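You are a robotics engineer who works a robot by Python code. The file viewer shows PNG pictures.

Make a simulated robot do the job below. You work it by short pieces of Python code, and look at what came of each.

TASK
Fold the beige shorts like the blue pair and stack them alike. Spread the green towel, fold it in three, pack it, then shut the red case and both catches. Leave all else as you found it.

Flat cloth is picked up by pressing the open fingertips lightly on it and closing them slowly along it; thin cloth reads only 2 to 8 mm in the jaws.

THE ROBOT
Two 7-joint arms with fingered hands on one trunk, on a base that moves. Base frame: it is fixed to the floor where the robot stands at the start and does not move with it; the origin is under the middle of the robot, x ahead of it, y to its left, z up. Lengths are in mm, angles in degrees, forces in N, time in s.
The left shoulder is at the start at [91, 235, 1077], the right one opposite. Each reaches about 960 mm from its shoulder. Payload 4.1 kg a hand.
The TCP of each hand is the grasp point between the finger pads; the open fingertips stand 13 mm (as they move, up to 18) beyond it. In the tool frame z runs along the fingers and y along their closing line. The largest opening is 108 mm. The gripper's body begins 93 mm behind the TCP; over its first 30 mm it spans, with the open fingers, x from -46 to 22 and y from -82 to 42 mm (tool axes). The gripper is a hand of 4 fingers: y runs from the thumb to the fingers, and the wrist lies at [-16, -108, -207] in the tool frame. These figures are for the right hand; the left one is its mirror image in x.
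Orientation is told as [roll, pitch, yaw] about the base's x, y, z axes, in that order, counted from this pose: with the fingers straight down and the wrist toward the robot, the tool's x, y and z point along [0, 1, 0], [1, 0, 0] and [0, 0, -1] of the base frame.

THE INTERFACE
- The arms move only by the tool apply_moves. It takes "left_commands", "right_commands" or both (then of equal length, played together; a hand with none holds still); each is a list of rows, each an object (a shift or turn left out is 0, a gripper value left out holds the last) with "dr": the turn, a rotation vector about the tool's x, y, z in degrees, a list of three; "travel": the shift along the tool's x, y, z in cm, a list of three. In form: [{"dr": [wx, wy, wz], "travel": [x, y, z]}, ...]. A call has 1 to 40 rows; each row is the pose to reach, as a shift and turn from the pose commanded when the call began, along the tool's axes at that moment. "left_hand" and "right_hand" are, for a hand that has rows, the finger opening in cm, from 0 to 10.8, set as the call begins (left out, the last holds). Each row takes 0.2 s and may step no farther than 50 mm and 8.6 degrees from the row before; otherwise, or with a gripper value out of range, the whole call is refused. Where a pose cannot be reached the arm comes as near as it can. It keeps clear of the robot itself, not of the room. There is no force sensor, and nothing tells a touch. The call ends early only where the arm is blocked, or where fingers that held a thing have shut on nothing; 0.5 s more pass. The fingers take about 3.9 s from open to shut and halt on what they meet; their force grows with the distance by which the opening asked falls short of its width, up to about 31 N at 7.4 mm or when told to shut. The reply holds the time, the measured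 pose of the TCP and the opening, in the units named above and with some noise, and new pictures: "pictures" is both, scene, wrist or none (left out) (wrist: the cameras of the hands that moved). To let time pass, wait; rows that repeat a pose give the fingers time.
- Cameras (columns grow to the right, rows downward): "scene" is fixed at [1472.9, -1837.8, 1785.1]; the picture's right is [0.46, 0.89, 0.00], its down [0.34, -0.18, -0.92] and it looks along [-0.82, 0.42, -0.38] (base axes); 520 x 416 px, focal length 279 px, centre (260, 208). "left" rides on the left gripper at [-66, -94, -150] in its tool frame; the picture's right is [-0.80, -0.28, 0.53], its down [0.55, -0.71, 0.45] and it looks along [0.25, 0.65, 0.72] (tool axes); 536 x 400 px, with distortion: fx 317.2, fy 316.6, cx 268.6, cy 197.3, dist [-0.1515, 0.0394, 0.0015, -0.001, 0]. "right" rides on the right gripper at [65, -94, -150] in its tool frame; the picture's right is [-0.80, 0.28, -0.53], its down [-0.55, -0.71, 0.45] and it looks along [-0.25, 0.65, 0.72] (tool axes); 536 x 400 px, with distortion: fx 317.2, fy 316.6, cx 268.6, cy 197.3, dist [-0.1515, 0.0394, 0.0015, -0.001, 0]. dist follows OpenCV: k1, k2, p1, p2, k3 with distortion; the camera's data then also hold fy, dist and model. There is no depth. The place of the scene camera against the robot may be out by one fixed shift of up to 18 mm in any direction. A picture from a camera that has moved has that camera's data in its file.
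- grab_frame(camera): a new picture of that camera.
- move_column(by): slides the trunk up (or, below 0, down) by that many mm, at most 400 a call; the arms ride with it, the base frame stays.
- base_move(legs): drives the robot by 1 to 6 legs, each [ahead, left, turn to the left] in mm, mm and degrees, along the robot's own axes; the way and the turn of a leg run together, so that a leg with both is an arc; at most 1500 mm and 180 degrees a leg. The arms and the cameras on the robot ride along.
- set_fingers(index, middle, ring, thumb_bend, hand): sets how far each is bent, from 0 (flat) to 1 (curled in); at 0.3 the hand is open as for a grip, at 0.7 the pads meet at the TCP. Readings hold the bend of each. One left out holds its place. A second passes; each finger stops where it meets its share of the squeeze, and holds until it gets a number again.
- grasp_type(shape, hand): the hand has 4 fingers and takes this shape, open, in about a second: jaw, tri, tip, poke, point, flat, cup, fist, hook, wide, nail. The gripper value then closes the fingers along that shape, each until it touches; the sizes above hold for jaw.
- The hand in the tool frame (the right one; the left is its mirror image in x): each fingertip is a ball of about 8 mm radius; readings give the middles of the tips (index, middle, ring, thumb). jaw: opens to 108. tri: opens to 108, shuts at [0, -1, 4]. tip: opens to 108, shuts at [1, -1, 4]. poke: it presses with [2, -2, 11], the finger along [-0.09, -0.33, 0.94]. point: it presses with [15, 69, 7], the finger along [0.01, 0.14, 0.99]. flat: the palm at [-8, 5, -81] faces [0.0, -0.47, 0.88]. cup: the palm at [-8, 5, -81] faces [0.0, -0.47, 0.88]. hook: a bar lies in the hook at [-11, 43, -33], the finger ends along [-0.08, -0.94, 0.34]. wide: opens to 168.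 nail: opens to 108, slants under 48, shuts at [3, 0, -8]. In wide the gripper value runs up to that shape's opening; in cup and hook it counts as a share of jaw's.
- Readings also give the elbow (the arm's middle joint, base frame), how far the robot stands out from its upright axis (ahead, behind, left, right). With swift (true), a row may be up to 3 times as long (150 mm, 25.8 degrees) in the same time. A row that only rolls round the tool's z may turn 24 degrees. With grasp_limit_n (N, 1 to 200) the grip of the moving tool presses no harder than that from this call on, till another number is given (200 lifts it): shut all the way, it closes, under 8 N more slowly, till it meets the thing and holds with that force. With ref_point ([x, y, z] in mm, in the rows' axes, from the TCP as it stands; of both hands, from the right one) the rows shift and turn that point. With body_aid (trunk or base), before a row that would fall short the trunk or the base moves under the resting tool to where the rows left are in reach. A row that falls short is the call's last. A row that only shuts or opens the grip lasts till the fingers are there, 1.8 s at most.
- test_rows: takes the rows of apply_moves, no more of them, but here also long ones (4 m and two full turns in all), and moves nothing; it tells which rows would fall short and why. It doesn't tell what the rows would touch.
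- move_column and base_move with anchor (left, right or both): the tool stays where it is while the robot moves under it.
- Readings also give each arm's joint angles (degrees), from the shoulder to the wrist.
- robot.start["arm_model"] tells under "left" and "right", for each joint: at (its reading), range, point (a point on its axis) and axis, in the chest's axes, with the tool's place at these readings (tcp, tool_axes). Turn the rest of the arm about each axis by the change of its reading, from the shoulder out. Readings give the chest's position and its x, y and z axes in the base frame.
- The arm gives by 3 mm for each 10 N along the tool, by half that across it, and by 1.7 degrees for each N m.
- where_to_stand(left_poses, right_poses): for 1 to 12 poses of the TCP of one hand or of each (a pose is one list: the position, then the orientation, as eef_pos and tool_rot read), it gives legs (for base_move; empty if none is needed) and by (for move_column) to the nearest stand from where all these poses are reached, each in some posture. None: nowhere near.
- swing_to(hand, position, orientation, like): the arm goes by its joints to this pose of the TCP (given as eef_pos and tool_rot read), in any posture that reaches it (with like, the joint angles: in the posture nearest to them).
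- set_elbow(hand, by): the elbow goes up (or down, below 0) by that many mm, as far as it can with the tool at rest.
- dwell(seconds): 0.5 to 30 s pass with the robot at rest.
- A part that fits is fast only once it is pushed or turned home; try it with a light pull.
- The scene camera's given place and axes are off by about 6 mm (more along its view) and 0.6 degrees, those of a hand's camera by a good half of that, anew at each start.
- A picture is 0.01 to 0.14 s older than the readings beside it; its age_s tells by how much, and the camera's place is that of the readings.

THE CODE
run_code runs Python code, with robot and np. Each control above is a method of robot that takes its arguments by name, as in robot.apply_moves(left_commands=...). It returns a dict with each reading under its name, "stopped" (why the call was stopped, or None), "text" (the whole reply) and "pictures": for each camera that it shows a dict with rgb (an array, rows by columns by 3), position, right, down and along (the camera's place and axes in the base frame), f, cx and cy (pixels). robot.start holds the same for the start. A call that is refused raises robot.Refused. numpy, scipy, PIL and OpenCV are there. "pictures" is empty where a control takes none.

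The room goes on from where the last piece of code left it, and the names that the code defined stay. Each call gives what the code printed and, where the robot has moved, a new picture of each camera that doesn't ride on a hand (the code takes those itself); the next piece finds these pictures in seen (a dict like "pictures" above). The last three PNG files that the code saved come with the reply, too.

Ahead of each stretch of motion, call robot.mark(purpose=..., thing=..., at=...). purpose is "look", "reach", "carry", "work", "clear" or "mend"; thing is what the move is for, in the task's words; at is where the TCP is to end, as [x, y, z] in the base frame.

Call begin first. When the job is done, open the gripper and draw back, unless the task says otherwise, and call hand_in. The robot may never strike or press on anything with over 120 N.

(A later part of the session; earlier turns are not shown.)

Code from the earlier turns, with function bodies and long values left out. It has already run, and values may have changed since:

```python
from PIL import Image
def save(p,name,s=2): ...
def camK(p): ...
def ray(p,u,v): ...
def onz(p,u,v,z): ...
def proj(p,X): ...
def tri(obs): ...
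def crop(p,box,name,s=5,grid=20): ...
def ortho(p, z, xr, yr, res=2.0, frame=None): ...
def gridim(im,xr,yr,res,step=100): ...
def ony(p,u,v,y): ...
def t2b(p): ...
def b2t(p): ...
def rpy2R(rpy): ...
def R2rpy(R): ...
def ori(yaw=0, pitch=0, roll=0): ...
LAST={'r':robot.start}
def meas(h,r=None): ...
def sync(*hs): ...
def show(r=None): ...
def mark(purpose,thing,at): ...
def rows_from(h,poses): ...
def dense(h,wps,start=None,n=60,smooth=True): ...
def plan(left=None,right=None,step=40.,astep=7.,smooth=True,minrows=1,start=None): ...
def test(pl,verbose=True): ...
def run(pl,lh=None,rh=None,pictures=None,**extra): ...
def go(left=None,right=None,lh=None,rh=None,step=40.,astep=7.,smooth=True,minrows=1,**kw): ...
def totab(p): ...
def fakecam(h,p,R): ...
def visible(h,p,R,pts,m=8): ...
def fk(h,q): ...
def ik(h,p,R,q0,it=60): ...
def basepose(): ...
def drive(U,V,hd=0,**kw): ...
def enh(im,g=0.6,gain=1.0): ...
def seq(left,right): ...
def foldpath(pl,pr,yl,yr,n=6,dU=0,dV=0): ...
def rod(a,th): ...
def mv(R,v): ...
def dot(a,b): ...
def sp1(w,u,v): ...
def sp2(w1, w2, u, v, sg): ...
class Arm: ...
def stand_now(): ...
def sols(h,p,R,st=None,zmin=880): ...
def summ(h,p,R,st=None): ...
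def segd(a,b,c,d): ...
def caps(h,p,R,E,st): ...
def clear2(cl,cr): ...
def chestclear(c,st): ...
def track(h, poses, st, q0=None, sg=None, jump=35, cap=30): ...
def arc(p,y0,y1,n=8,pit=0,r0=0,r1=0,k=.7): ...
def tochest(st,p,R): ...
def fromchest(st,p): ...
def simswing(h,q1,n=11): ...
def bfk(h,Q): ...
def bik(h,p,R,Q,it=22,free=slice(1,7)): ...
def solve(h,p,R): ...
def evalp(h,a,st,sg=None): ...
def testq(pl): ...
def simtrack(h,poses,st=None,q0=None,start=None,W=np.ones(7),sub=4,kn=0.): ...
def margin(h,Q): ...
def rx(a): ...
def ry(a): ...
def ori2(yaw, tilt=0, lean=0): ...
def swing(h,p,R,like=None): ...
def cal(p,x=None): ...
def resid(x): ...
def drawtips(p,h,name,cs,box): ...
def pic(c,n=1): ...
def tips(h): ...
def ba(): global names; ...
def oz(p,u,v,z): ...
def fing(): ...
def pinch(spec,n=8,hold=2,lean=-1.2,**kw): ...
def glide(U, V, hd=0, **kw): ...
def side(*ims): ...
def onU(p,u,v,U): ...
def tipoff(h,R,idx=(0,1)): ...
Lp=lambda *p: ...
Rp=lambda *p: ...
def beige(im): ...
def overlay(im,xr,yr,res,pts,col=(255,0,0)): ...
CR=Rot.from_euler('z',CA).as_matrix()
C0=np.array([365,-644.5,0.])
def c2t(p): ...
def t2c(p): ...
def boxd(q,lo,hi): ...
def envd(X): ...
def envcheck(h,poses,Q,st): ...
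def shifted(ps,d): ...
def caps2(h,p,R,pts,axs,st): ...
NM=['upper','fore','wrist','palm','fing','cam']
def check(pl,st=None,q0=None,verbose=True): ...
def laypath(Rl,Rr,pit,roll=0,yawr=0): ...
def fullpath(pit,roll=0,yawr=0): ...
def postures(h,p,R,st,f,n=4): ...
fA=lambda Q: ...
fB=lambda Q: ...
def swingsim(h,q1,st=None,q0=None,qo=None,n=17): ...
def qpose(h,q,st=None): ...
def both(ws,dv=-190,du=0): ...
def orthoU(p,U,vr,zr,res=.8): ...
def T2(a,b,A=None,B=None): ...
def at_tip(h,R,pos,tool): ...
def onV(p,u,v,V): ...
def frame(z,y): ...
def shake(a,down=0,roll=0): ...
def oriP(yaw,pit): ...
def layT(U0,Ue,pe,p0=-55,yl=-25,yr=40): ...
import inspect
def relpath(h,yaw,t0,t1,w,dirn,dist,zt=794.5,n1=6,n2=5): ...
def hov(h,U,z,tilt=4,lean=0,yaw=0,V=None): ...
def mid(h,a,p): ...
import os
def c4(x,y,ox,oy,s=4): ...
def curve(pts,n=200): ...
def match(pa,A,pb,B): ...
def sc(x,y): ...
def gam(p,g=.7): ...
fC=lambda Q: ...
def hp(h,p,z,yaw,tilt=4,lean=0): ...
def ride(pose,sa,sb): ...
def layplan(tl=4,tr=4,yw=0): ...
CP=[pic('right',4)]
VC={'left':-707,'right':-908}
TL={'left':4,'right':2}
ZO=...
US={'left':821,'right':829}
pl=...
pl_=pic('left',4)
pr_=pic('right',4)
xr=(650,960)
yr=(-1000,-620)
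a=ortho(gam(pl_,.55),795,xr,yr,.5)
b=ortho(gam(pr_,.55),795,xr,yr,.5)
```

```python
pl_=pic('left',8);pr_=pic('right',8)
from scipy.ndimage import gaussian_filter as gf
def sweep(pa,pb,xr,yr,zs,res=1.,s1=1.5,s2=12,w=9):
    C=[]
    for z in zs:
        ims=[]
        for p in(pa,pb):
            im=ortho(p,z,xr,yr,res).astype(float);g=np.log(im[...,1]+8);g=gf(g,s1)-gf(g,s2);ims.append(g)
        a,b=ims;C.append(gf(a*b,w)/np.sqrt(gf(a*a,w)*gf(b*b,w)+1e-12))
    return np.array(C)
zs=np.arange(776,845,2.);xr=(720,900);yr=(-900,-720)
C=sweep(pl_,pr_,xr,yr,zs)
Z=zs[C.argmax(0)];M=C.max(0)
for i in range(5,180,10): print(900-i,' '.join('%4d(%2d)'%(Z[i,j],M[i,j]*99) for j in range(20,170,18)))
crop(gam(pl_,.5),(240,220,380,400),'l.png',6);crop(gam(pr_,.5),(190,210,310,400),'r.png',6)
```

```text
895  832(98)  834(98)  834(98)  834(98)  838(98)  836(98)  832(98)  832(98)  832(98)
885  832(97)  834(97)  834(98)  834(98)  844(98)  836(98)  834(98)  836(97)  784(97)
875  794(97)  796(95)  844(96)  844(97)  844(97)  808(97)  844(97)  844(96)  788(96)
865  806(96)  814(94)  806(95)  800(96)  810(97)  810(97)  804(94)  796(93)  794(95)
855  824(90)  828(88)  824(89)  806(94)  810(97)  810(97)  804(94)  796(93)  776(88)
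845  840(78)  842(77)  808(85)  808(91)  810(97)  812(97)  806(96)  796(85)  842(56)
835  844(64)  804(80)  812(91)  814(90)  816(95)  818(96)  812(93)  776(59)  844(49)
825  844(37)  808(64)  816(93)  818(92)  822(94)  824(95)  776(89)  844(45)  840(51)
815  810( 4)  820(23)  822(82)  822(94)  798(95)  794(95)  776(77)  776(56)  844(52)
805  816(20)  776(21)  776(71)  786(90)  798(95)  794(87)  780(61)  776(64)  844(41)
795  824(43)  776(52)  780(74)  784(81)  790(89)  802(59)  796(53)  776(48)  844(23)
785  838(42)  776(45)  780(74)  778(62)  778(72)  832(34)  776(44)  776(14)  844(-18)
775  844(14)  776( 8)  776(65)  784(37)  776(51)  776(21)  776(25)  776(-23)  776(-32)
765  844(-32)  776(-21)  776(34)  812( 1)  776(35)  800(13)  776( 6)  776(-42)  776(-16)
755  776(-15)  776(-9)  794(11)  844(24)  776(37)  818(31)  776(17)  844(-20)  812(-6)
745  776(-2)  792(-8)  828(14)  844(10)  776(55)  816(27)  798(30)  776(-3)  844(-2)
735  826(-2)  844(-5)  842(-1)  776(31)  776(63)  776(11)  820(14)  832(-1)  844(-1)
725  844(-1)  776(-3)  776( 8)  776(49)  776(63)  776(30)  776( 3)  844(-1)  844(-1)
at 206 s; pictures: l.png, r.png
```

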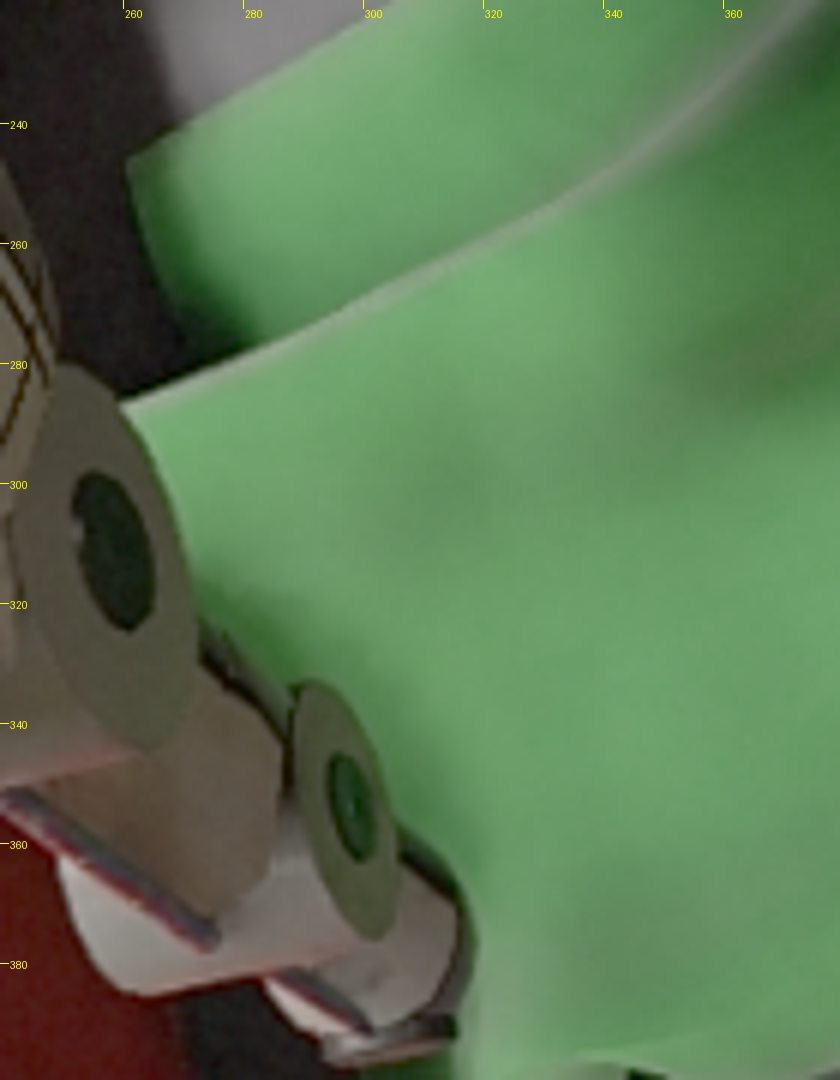

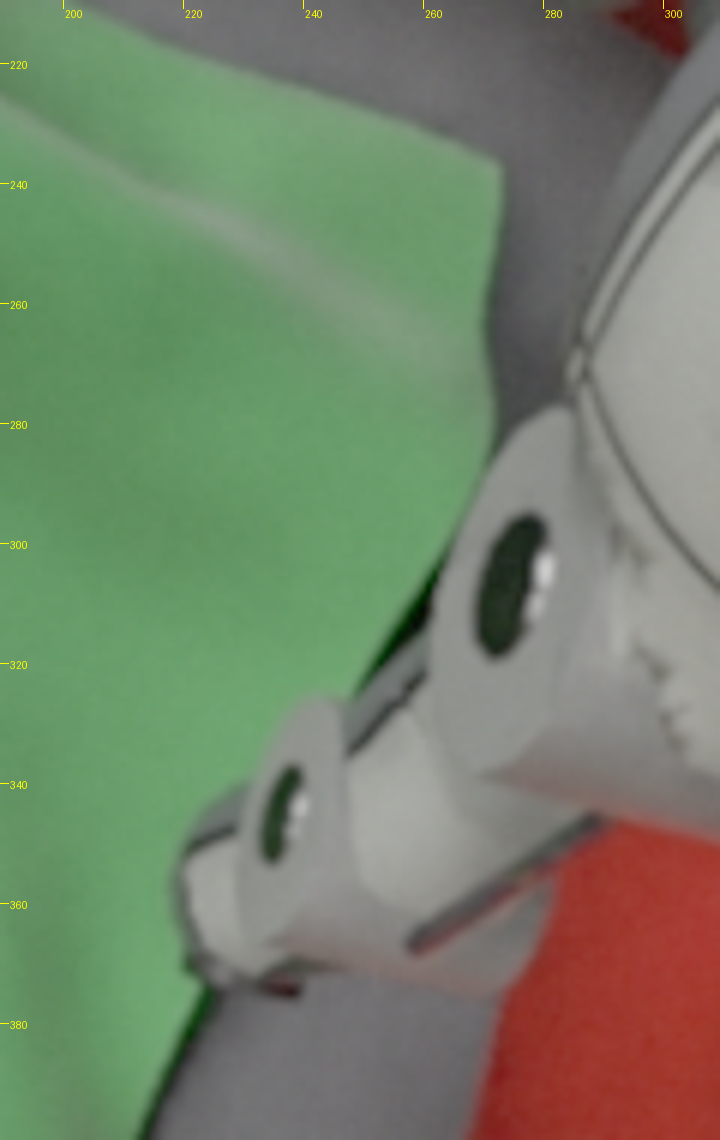

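```python
US={'left':820,'right':828}
pl={h:[hp(h,(US[h],VC[h]),z,0,TL[h]) for z in (866,856,846,836,826,816,807,801,797.8)] for h in VC}
mark('mend','green towel',pl['right'][-1][0])
r=run(pl,lh=5.8,rh=5.8);show();fing()
pl_=pic('left',2);pr_=pic('right',2)
xr=(650,960);yr=(-1000,-620)
o1=np.hstack([np.array(gridim(ortho(gam(p,.55),795,xr,yr,.6),xr,yr,.6,50)) for p in(pl_,pr_)])
pl={h:[hp(h,(US[h]+i*.5,VC[h]),797.8,0,TL[h]) for i in range(9)] for h in VC}
r=run(pl,lh=10.4,rh=9.8);show();fing()
pl_=pic('left',2);pr_=pic('right',2)
o2=np.hstack([np.array(gridim(ortho(gam(p,.55),795,xr,yr,.6),xr,yr,.6,50)) for p in(pl_,pr_)])
Image.fromarray(np.vstack([o1,o2])).save('o.png')
save(gam(pl_),'l.png');save(gam(pr_),'r.png')
```

```text
left [ 818.9 -706.4  800.3] [-4.   0.  -0.1] open 57.5 cmd [ 820.  -707.   797.8] q [100, 19, -108, 80, 66, -63, 115] elb [ 637. -361. 1135.]
right [ 827.7 -907.4  801.2] [1.8 0.  0.1] open 58.0 cmd [ 828.  -908.   797.8] q [95, 48, -115, 73, 101, -24, 25] elb [ 402. -905. 1149.]
base [ 130. -388.] -19.8 chest z 1057.9 t 208.7 stopped None
left [0.48, 0.49, 0.48, 0.49] [[-8.3, 37.0, 3.8], [10.2, 36.1, 3.5], [28.2, 37.9, 0.0], [4.3, -36.5, 2.7]] z [797.1 796.1 798.3 797.3]
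right [0.49, 0.49, 0.48, 0.5] [[7.8, 36.7, 4.3], [-10.1, 36.2, 4.3], [-28.3, 36.9, 1.2], [-4.0, -36.7, 3.0]] z [797.1 796.6 799.1 798.1]
left [ 822.6 -706.6  800.2] [-4.   0.  -0.1] open 101.5 cmd [ 824.  -707.   797.8] q [100, 19, -108, 79, 67, -63, 114] elb [ 637. -362. 1134.]
right [ 832.  -907.1  800.5] [ 1.8 -0.1  0.1] open 74.0 cmd [ 832.  -908.   797.8] q [95, 48, -114, 72, 102, -24, 24] elb [ 404. -903. 1145.]
base [ 130. -388.] -19.9 chest z 1057.8 t 211.9 stopped None
left [0.34, 0.32, 0.37, 0.32] [[-9.3, 54.8, 5.2], [10.5, 59.2, 3.6], [28.2, 52.7, 1.2], [6.7, -56.7, 3.0]] z [795.7 795.9 797.  796.7]
right [0.45, 0.41, 0.46, 0.43] [[8.2, 42.2, 4.4], [-9.9, 46.9, 4.4], [-27.5, 40.3, -1.1], [-4.8, -42.2, 2.9]] z [796.4 795.9 800.8 797.4]
at 212 s; pictures: scene, o.png, l.png, r.png
```

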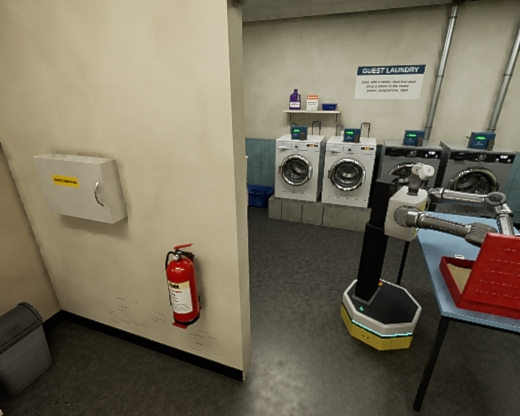

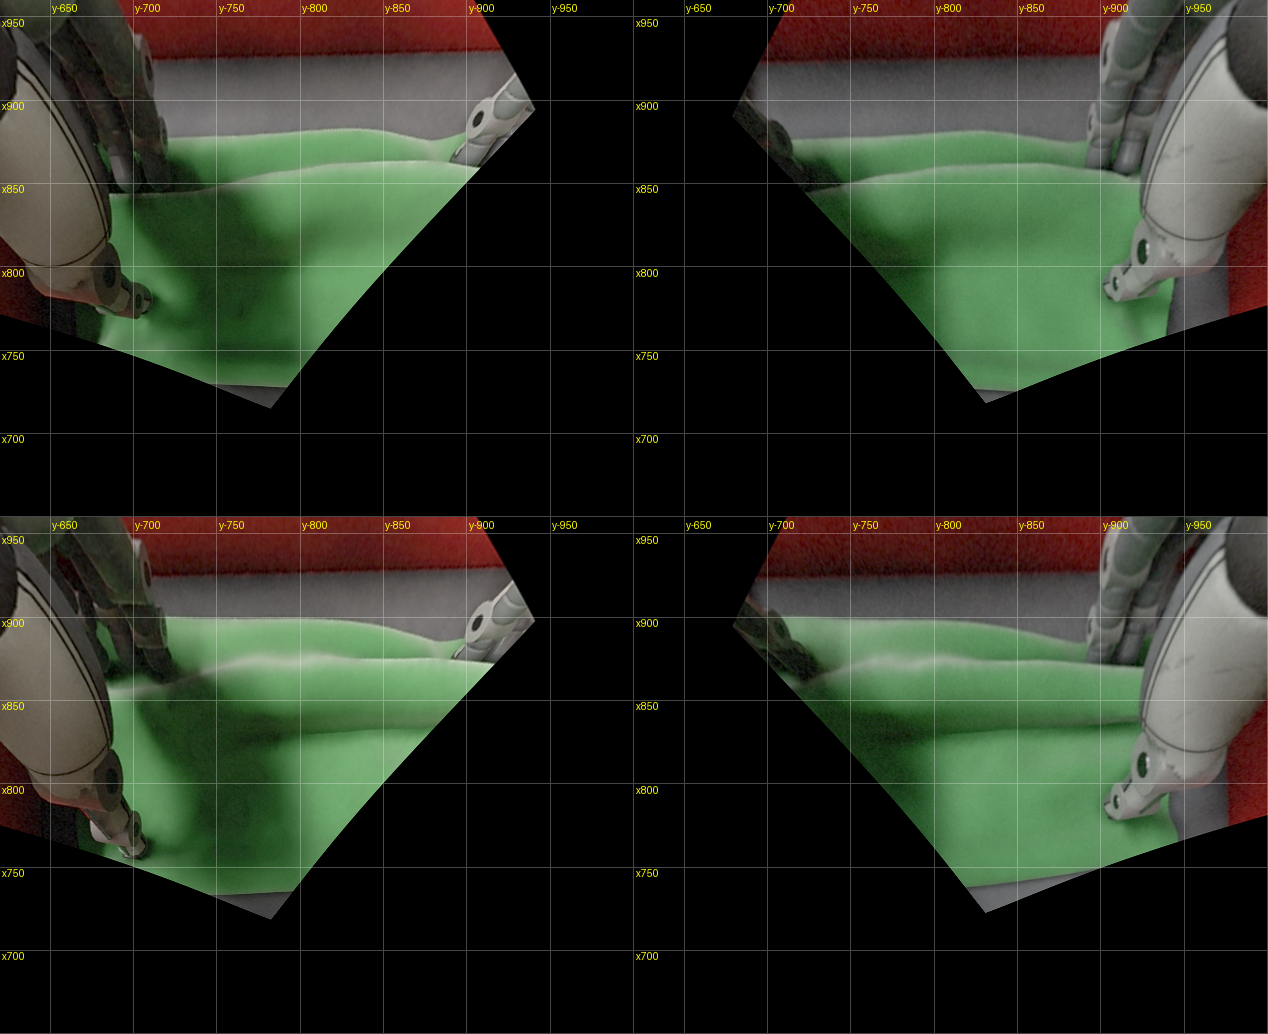

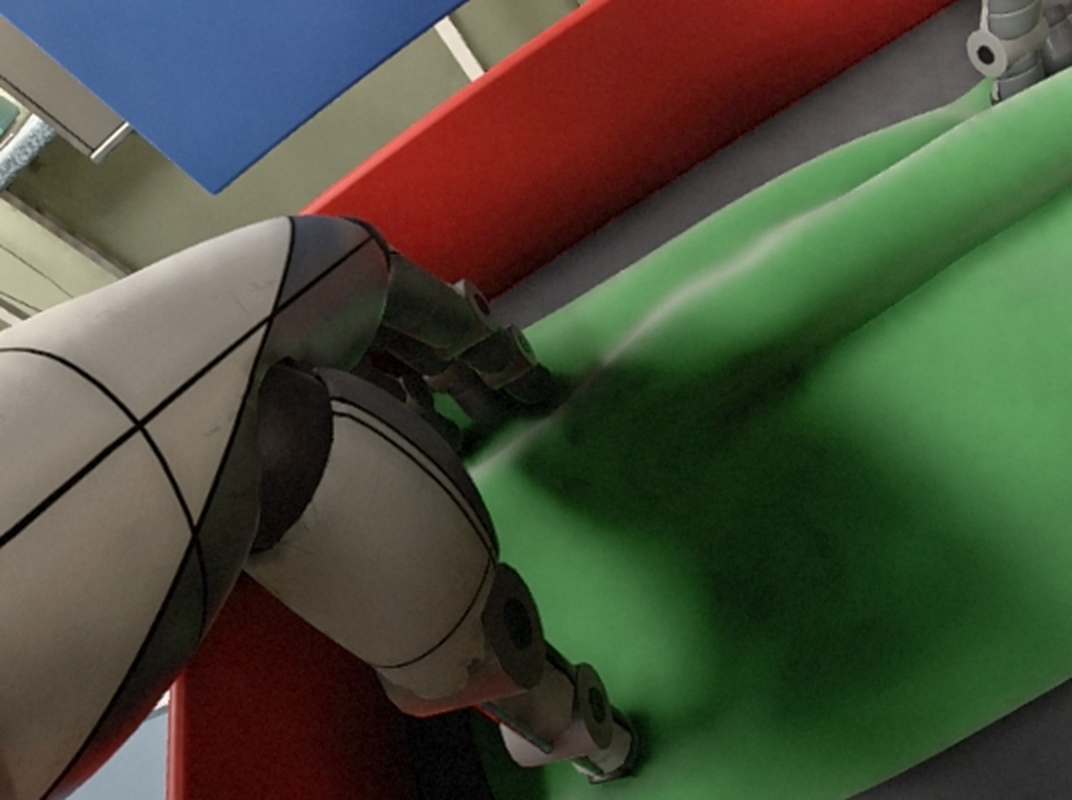

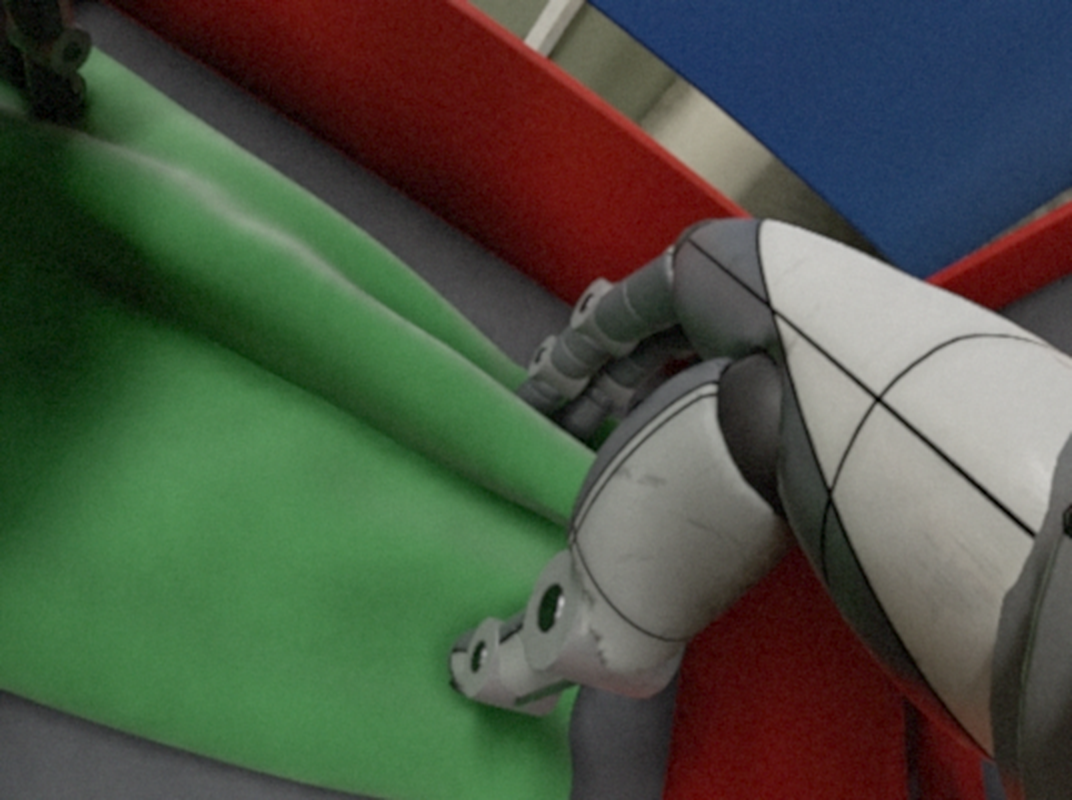

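```python
pl={h:[hp(h,(US[h]+4,VC[h]),z,0,TL[h]) for z in (806,825)]+[hp(h,(US[h]-4,VC[h]),855,0,TL[h]),hp(h,(US[h]-25,VC[h]),885,0,TL[h])] for h in VC}
mark('clear','green towel',pl['right'][-1][0])
r=run(pl);show();fing()
pl_=pic('left',4);pr_=pic('right',4)
xr=(650,960);yr=(-1000,-620)
a=ortho(gam(pl_,.55),795,xr,yr,.5);b=ortho(gam(pr_,.55),795,xr,yr,.5)
Image.fromarray(np.hstack([np.array(gridim(a,xr,yr,.5,50)),np.array(gridim(b,xr,yr,.5,50))])).save('o.png')
save(gam(pl_),'l.png');save(gam(pr_),'r.png')
```

```text
left [ 795.4 -706.3  884.7] [-4.   0.  -0.1] open 103.5 cmd [ 795. -707.  885.] q [108, 24, -103, 86, 72, -69, 113] elb [ 630. -347. 1192.]
right [ 803.6 -907.2  885.3] [1.8 0.1 0.1] open 96.4 cmd [ 803. -908.  885.] q [104, 55, -115, 82, 102, -30, 26] elb [ 364. -919. 1206.]
base [ 130. -388.] -19.8 chest z 1057.7 t 213.2 stopped None
left [0.32, 0.31, 0.32, 0.3] [[-9.1, 59.5, 3.3], [10.1, 60.2, 4.3], [27.9, 59.7, 1.0], [6.9, -60.1, 2.1]] z [882.  879.7 881.8 882.1]
right [0.34, 0.34, 0.34, 0.35] [[7.8, 57.1, 4.6], [-10.0, 56.5, 4.1], [-28.1, 57.2, 0.4], [-6.8, -56.0, 1.4]] z [880.8 880.8 883.9 883.8]
at 213 s; pictures: scene, o.png, l.png, r.png
```

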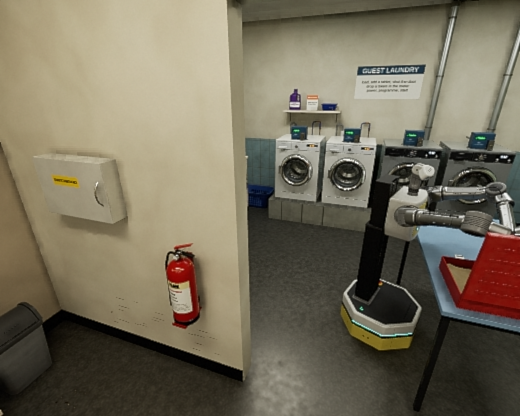

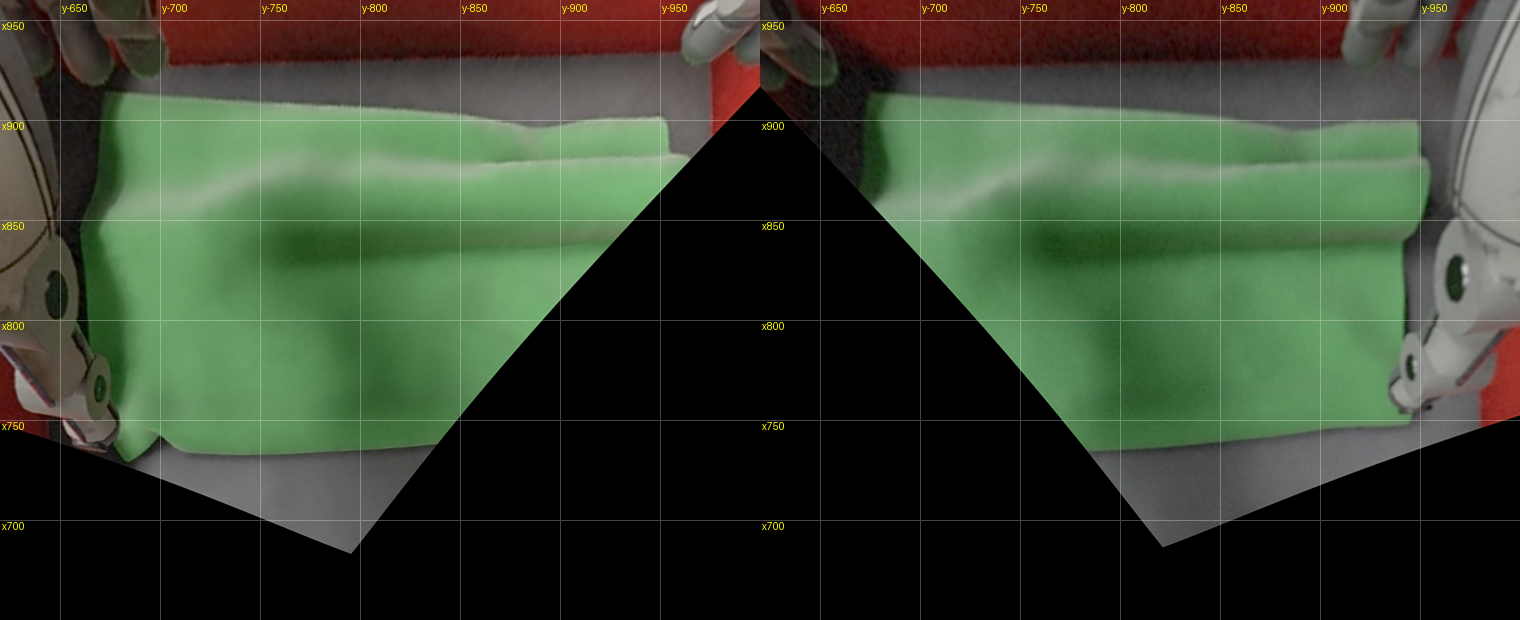

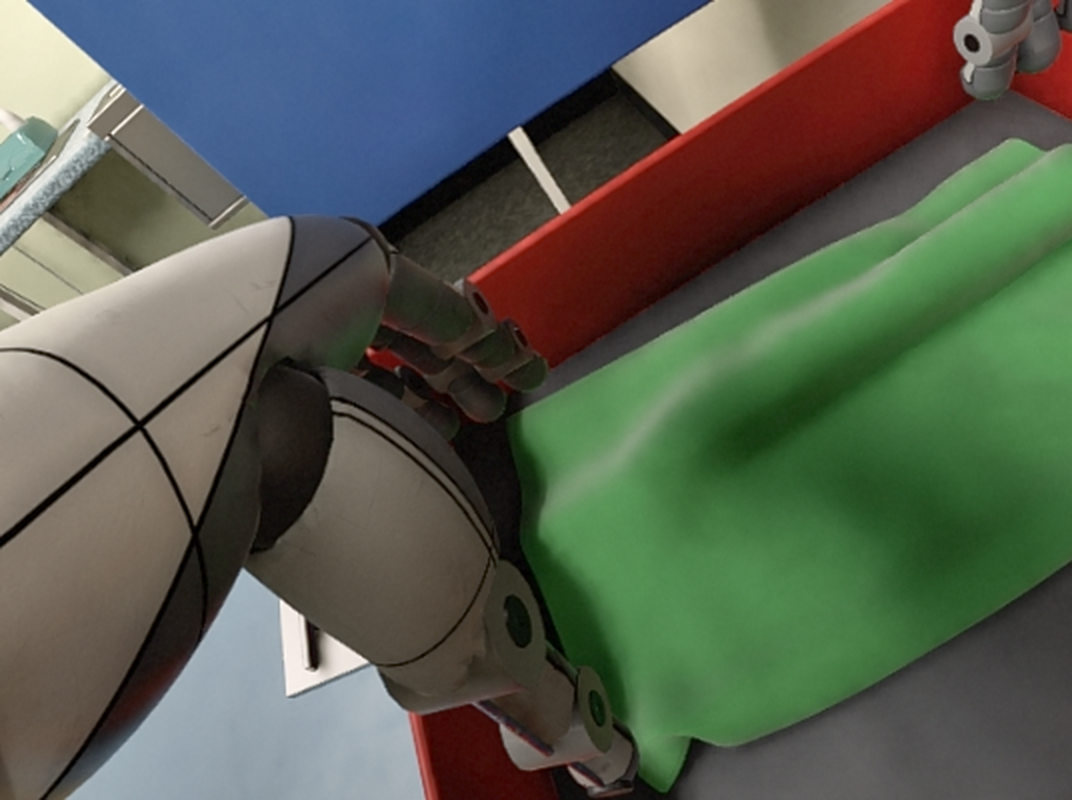

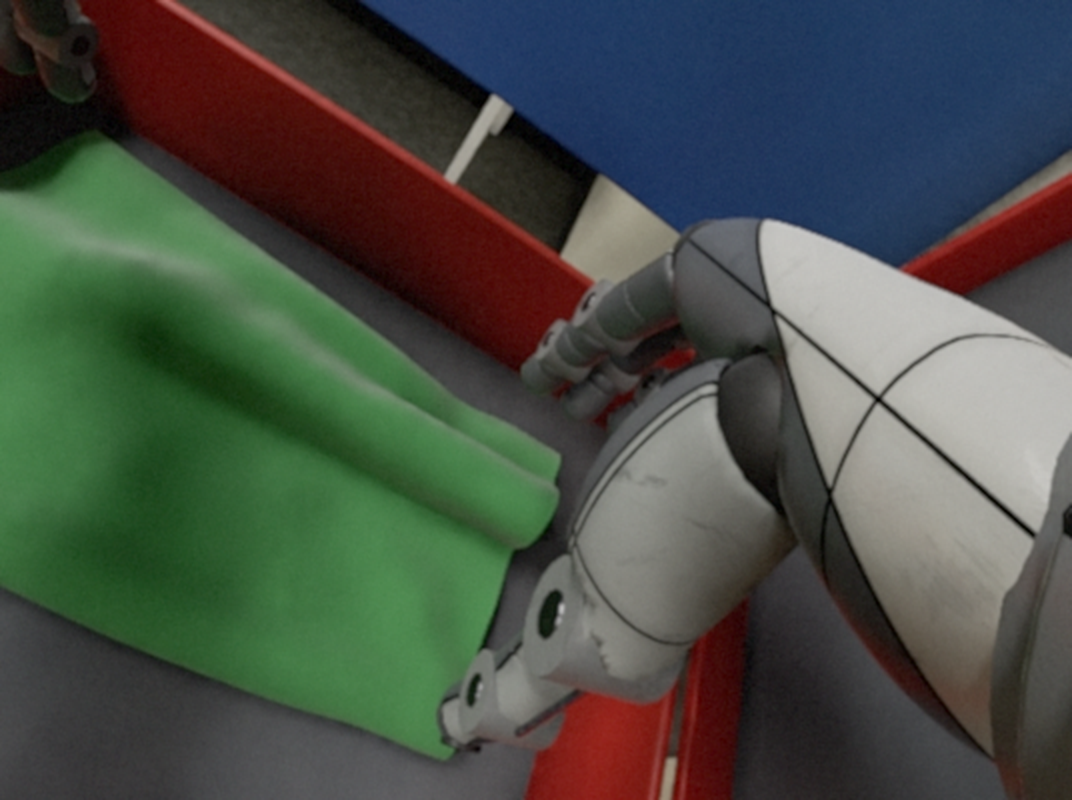

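```python
pl_=pic('left',8);pr_=pic('right',8)
crop(gam(pl_,.6),(456,40,536,130),'l.png',10,10);crop(gam(pr_,.6),(215,200,295,290),'r.png',10,10)
A_=np.array(Image.open('l.png'));B_=np.array(Image.open('r.png'));Image.fromarray(np.hstack([A_,B_])).save('c.png');os.remove('l.png');os.remove('r.png')
zs=np.arange(776,845,2.);xr=(720,920);yr=(-920,-720)
C=sweep(pl_,pr_,xr,yr,zs);Z=zs[C.argmax(0)];M=C.max(0)
for i in range(15,110,8): print(920-i,' '.join('%4d(%2d)'%(Z[i,j],M[i,j]*99) for j in range(15,190,20)))
```

```text
905  800(98)  800(98)  802(97)  810(97)  808(97)  808(97)  834(97)  810(97)  792(94)
897  800(98)  802(98)  808(98)  812(97)  812(97)  810(97)  844(97)  804(95)  792(93)
889  802(98)  806(98)  810(98)  814(98)  816(98)  814(98)  812(97)  804(94)  792(92)
881  808(97)  810(98)  812(98)  816(98)  818(98)  816(98)  812(97)  776(93)  776(93)
873  798(96)  816(98)  812(98)  820(98)  820(98)  816(98)  814(97)  780(94)  786(94)
865  800(96)  808(97)  828(97)  808(97)  822(98)  818(98)  806(96)  792(95)  794(94)
857  802(95)  808(96)  808(96)  808(97)  814(97)  776(97)  808(97)  776(96)  776(94)
849  806(93)  802(96)  806(97)  808(98)  776(98)  776(98)  780(97)  776(96)  776(90)
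841  808(84)  800(96)  806(98)  796(98)  776(98)  784(98)  792(97)  776(95)  776(74)
833  794(59)  794(96)  804(98)  796(98)  782(98)  786(98)  796(97)  784(88)  780(55)
825  776(39)  794(90)  800(97)  794(98)  788(98)  790(98)  792(96)  794(72)  786(48)
817  776(53)  776(70)  802(96)  790(98)  790(98)  790(98)  792(87)  804(61)  794(45)
at 213 s; pictures: c.png
```

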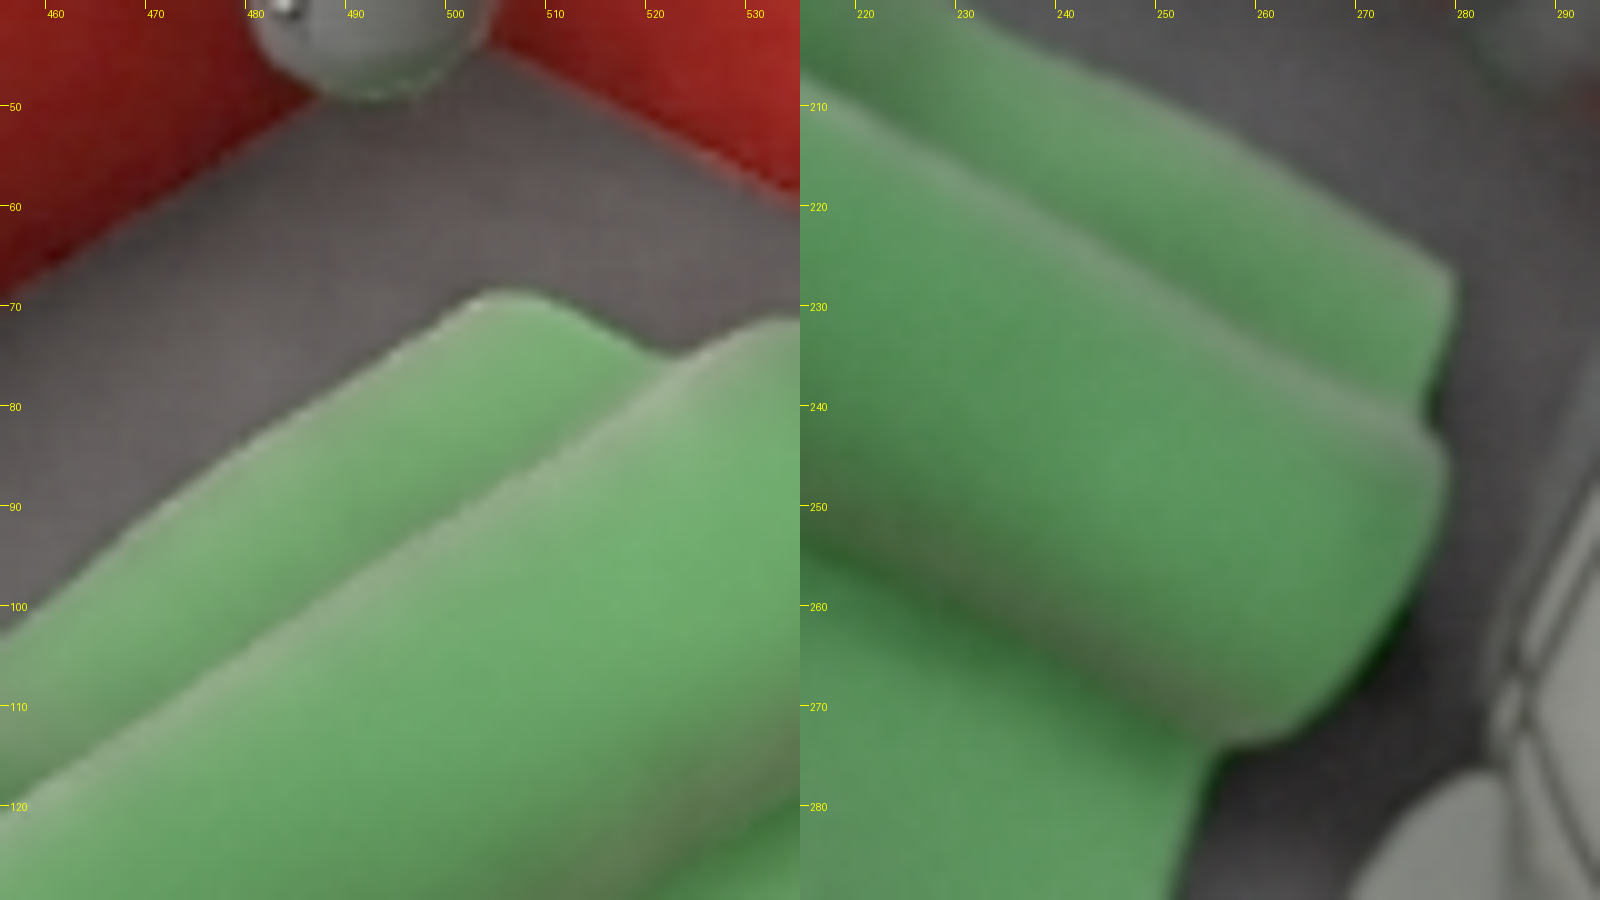

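```python
print('far corner',tri([(pl_,505,68.5),(pr_,279.5,226.5)]))
print('roll end',tri([(pl_,533,71.2),(pr_,278.5,244.5)]))
for uv in[(255,274.5),(262,273),(270,266),(276,257),(279,246),(279.5,227)]:
    print(uv,onV(pr_,*uv,-942).round(1),onV(pr_,*uv,-946).round(1))
```

```text
far corner (array([ 893.71370543, -944.02791961,  803.80669571]), [0.45438720351331124, 0.4543872035132661])
roll end (array([ 862.40747133, -941.42872018,  821.0330897 ]), [0.48470292592833814, 0.48470292592850905])
(255, 274.5) [ 841.7 -942.   789.6] [ 847.4 -946.   779.1]
(262, 273) [ 838.4 -942.   804.5] [ 843.9 -946.   794.6]
(270, 266) [ 841.4 -942.   816.4] [ 847.  -946.   807.1]
(276, 257) [ 848.2 -942.   822.6] [ 854.2 -946.   813.6]
(279, 246) [ 860.4 -942.   821.5] [ 866.8 -946.   812.4]
(279.5, 227) [ 888.6 -942.   808.9] [ 896.2 -946.   799.2]
at 213 s; pictures: none, as the robot has not moved
```

```python
Rs=ori2(0,5,4)
T=np.array(LAST['r']['right_fingertips'])@Rs.T;print(T.round(1))
o=T[1].copy();o[2]=T[:3,2].min()
def stroke(V,path): return [(np.array([U,V,z])-o,Rs) for U,z in path]
pl={'right':stroke(-897,[(852,858),(850,838),(853,828),(862,818),(872,809),(882,802),(889,799),(896,799),(899,806),(895,830),(880,862)])}
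check(pl)
mark('mend','green towel',pl['right'][7][0])
r=run(pl);show();fing()
pl_=pic('left',4);pr_=pic('right',4)
xr=(650,960);yr=(-1000,-620)
a=ortho(gam(pl_,.55),795,xr,yr,.5);b=ortho(gam(pr_,.55),795,xr,yr,.5)
Image.fromarray(np.hstack([np.array(gridim(a,xr,yr,.5,50)),np.array(gridim(b,xr,yr,.5,50))])).save('o.png')
save(gam(pl_),'l.png');save(gam(pr_),'r.png')
```

```text
[[ 56.7   8.2  -7.9]
 [ 56.   -9.6  -8.9]
 [ 56.9 -28.   -6.8]
 [-56.   -6.7   1.9]]
right n11 err 0 margin 34(j3 r2) qend [99, 50, -108, 71, 111, -38, 17] elb [400, -900, 1174] chest 327 lid 43(r7 palm) wall 46(r7 palm) table 90(r6 palm)
arms 23 cam-cam r0
left [ 794.8 -706.5  884.8] [-4.   0.1 -0.1] open 103.5 cmd [ 795. -707.  885.] q [108, 24, -103, 86, 72, -69, 113] elb [ 631. -347. 1192.]
right [ 824.3 -886.6  872.1] [5.  3.9 0.2] open 96.6 cmd [ 824.  -887.4  870.9] q [100, 50, -108, 72, 110, -37, 19] elb [ 394. -902. 1181.]
base [ 130. -388.] -19.8 chest z 1057.9 t 216.0 stopped None
left [0.32, 0.31, 0.32, 0.3] [[-9.1, 59.5, 3.3], [10.1, 60.2, 4.3], [27.9, 59.7, 1.0], [6.9, -60.1, 2.1]] z [882.  879.7 881.8 882.3]
right [0.34, 0.34, 0.34, 0.35] [[7.8, 57.1, 4.6], [-10.0, 56.5, 4.1], [-28.1, 57.2, 0.4], [-6.8, -56.0, 1.4]] z [864.3 863.3 865.4 873.9]
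at 216 s; pictures: scene, o.png, l.png, r.png
```

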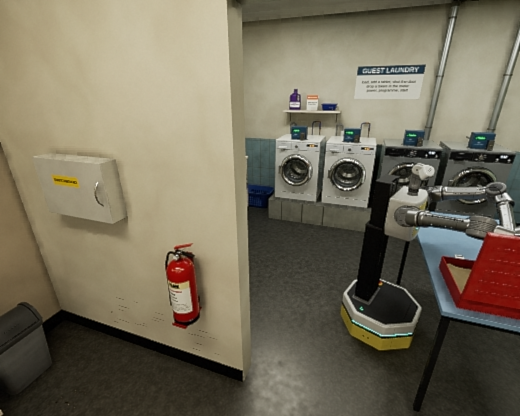

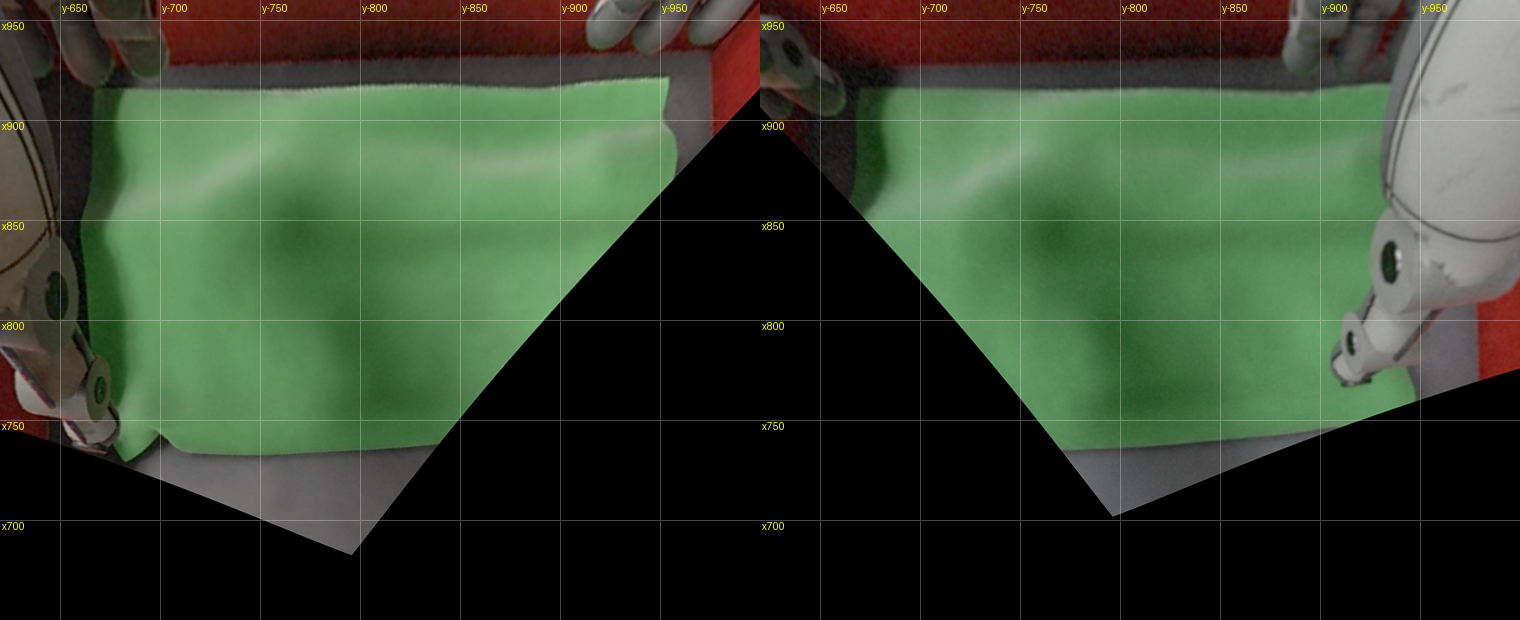

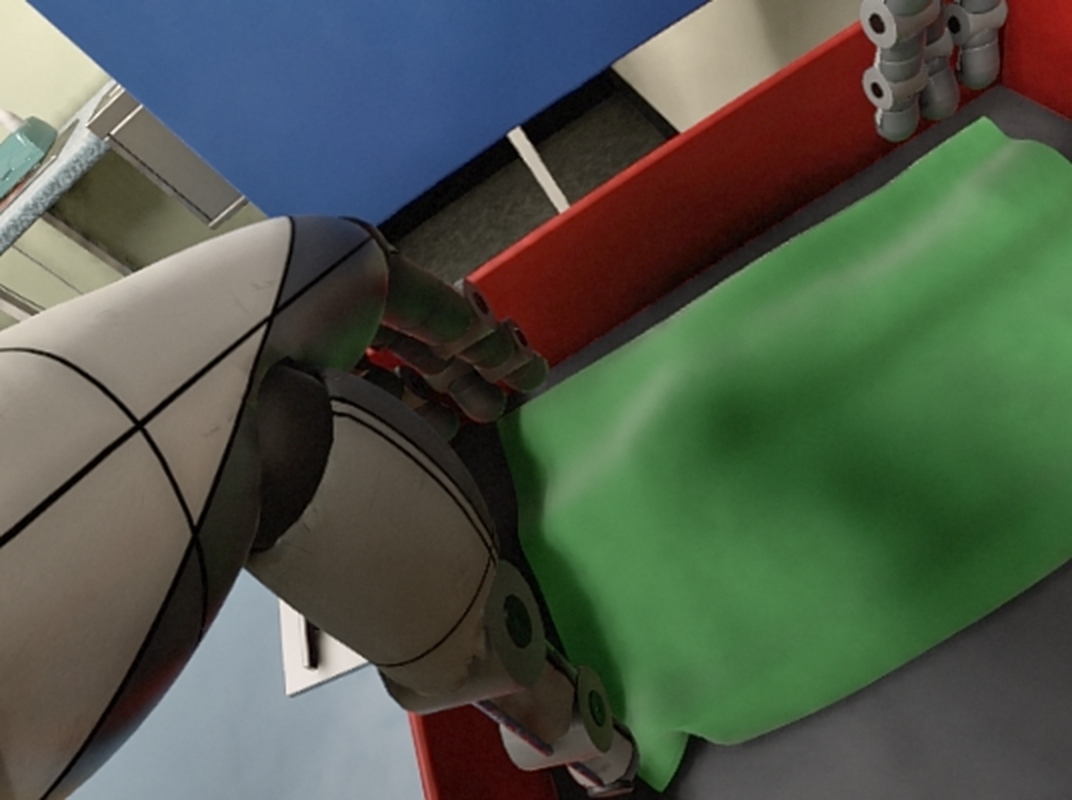

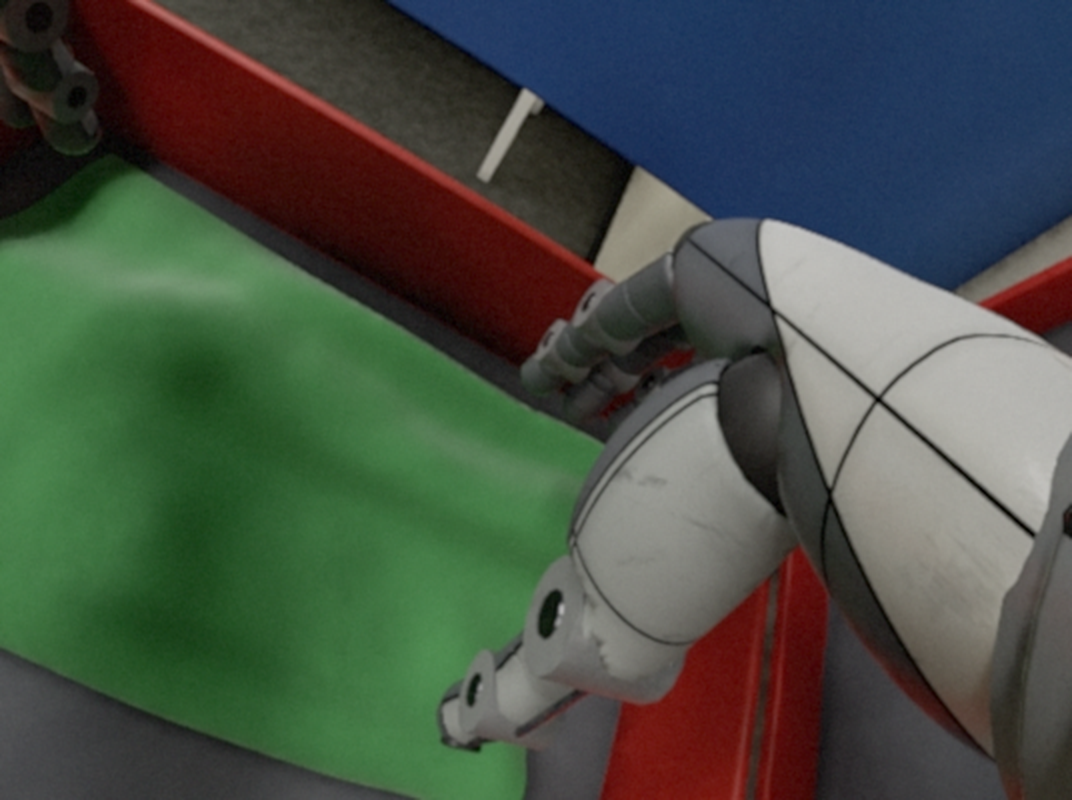

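```python
CP.append(pl_);print(len(CP),[ (p['h'],p['position'].round().tolist()) for p in CP])
crop(gam(CP[0],.8),(300,305,410,400),'a.png',9,10);crop(gam(CP[3],.9),(110,300,220,395),'b.png',9,10)
A_=np.array(Image.open('a.png'));B_=np.array(Image.open('b.png'));Image.fromarray(np.hstack([A_,B_])).save('c.png');os.remove('a.png');os.remove('b.png')
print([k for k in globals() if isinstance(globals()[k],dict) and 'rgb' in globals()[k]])
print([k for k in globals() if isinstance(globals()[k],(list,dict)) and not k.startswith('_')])
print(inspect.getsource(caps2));print(NM,C0,CR)
```

```text
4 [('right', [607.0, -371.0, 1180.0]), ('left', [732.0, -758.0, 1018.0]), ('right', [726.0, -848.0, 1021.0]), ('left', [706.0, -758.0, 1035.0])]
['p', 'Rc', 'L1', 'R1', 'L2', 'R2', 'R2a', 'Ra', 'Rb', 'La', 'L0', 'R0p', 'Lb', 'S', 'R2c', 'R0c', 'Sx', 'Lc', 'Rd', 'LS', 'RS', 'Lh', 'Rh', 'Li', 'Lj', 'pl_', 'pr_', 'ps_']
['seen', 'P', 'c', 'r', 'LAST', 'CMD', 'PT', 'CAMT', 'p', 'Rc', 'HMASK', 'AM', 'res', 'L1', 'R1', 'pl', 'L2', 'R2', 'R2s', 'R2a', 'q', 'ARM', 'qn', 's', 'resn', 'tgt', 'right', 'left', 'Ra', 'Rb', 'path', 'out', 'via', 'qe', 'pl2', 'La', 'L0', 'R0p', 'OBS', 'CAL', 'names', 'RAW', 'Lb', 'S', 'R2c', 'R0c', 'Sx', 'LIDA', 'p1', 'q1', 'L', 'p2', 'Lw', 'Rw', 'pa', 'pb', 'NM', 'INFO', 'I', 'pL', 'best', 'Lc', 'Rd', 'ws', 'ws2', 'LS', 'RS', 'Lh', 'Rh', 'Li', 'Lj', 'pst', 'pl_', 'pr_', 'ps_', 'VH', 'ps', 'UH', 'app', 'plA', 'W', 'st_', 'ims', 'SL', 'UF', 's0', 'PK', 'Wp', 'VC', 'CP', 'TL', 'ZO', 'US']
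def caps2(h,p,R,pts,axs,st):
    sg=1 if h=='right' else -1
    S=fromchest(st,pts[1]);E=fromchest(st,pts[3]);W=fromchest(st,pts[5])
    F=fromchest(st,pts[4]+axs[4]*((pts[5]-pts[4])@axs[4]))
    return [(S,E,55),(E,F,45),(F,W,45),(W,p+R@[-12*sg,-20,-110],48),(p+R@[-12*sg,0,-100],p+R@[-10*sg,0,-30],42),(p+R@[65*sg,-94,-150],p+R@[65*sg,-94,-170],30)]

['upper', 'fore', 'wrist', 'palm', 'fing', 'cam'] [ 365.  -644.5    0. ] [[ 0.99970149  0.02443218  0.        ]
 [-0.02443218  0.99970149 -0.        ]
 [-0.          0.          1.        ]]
at 216 s; pictures: c.png
```

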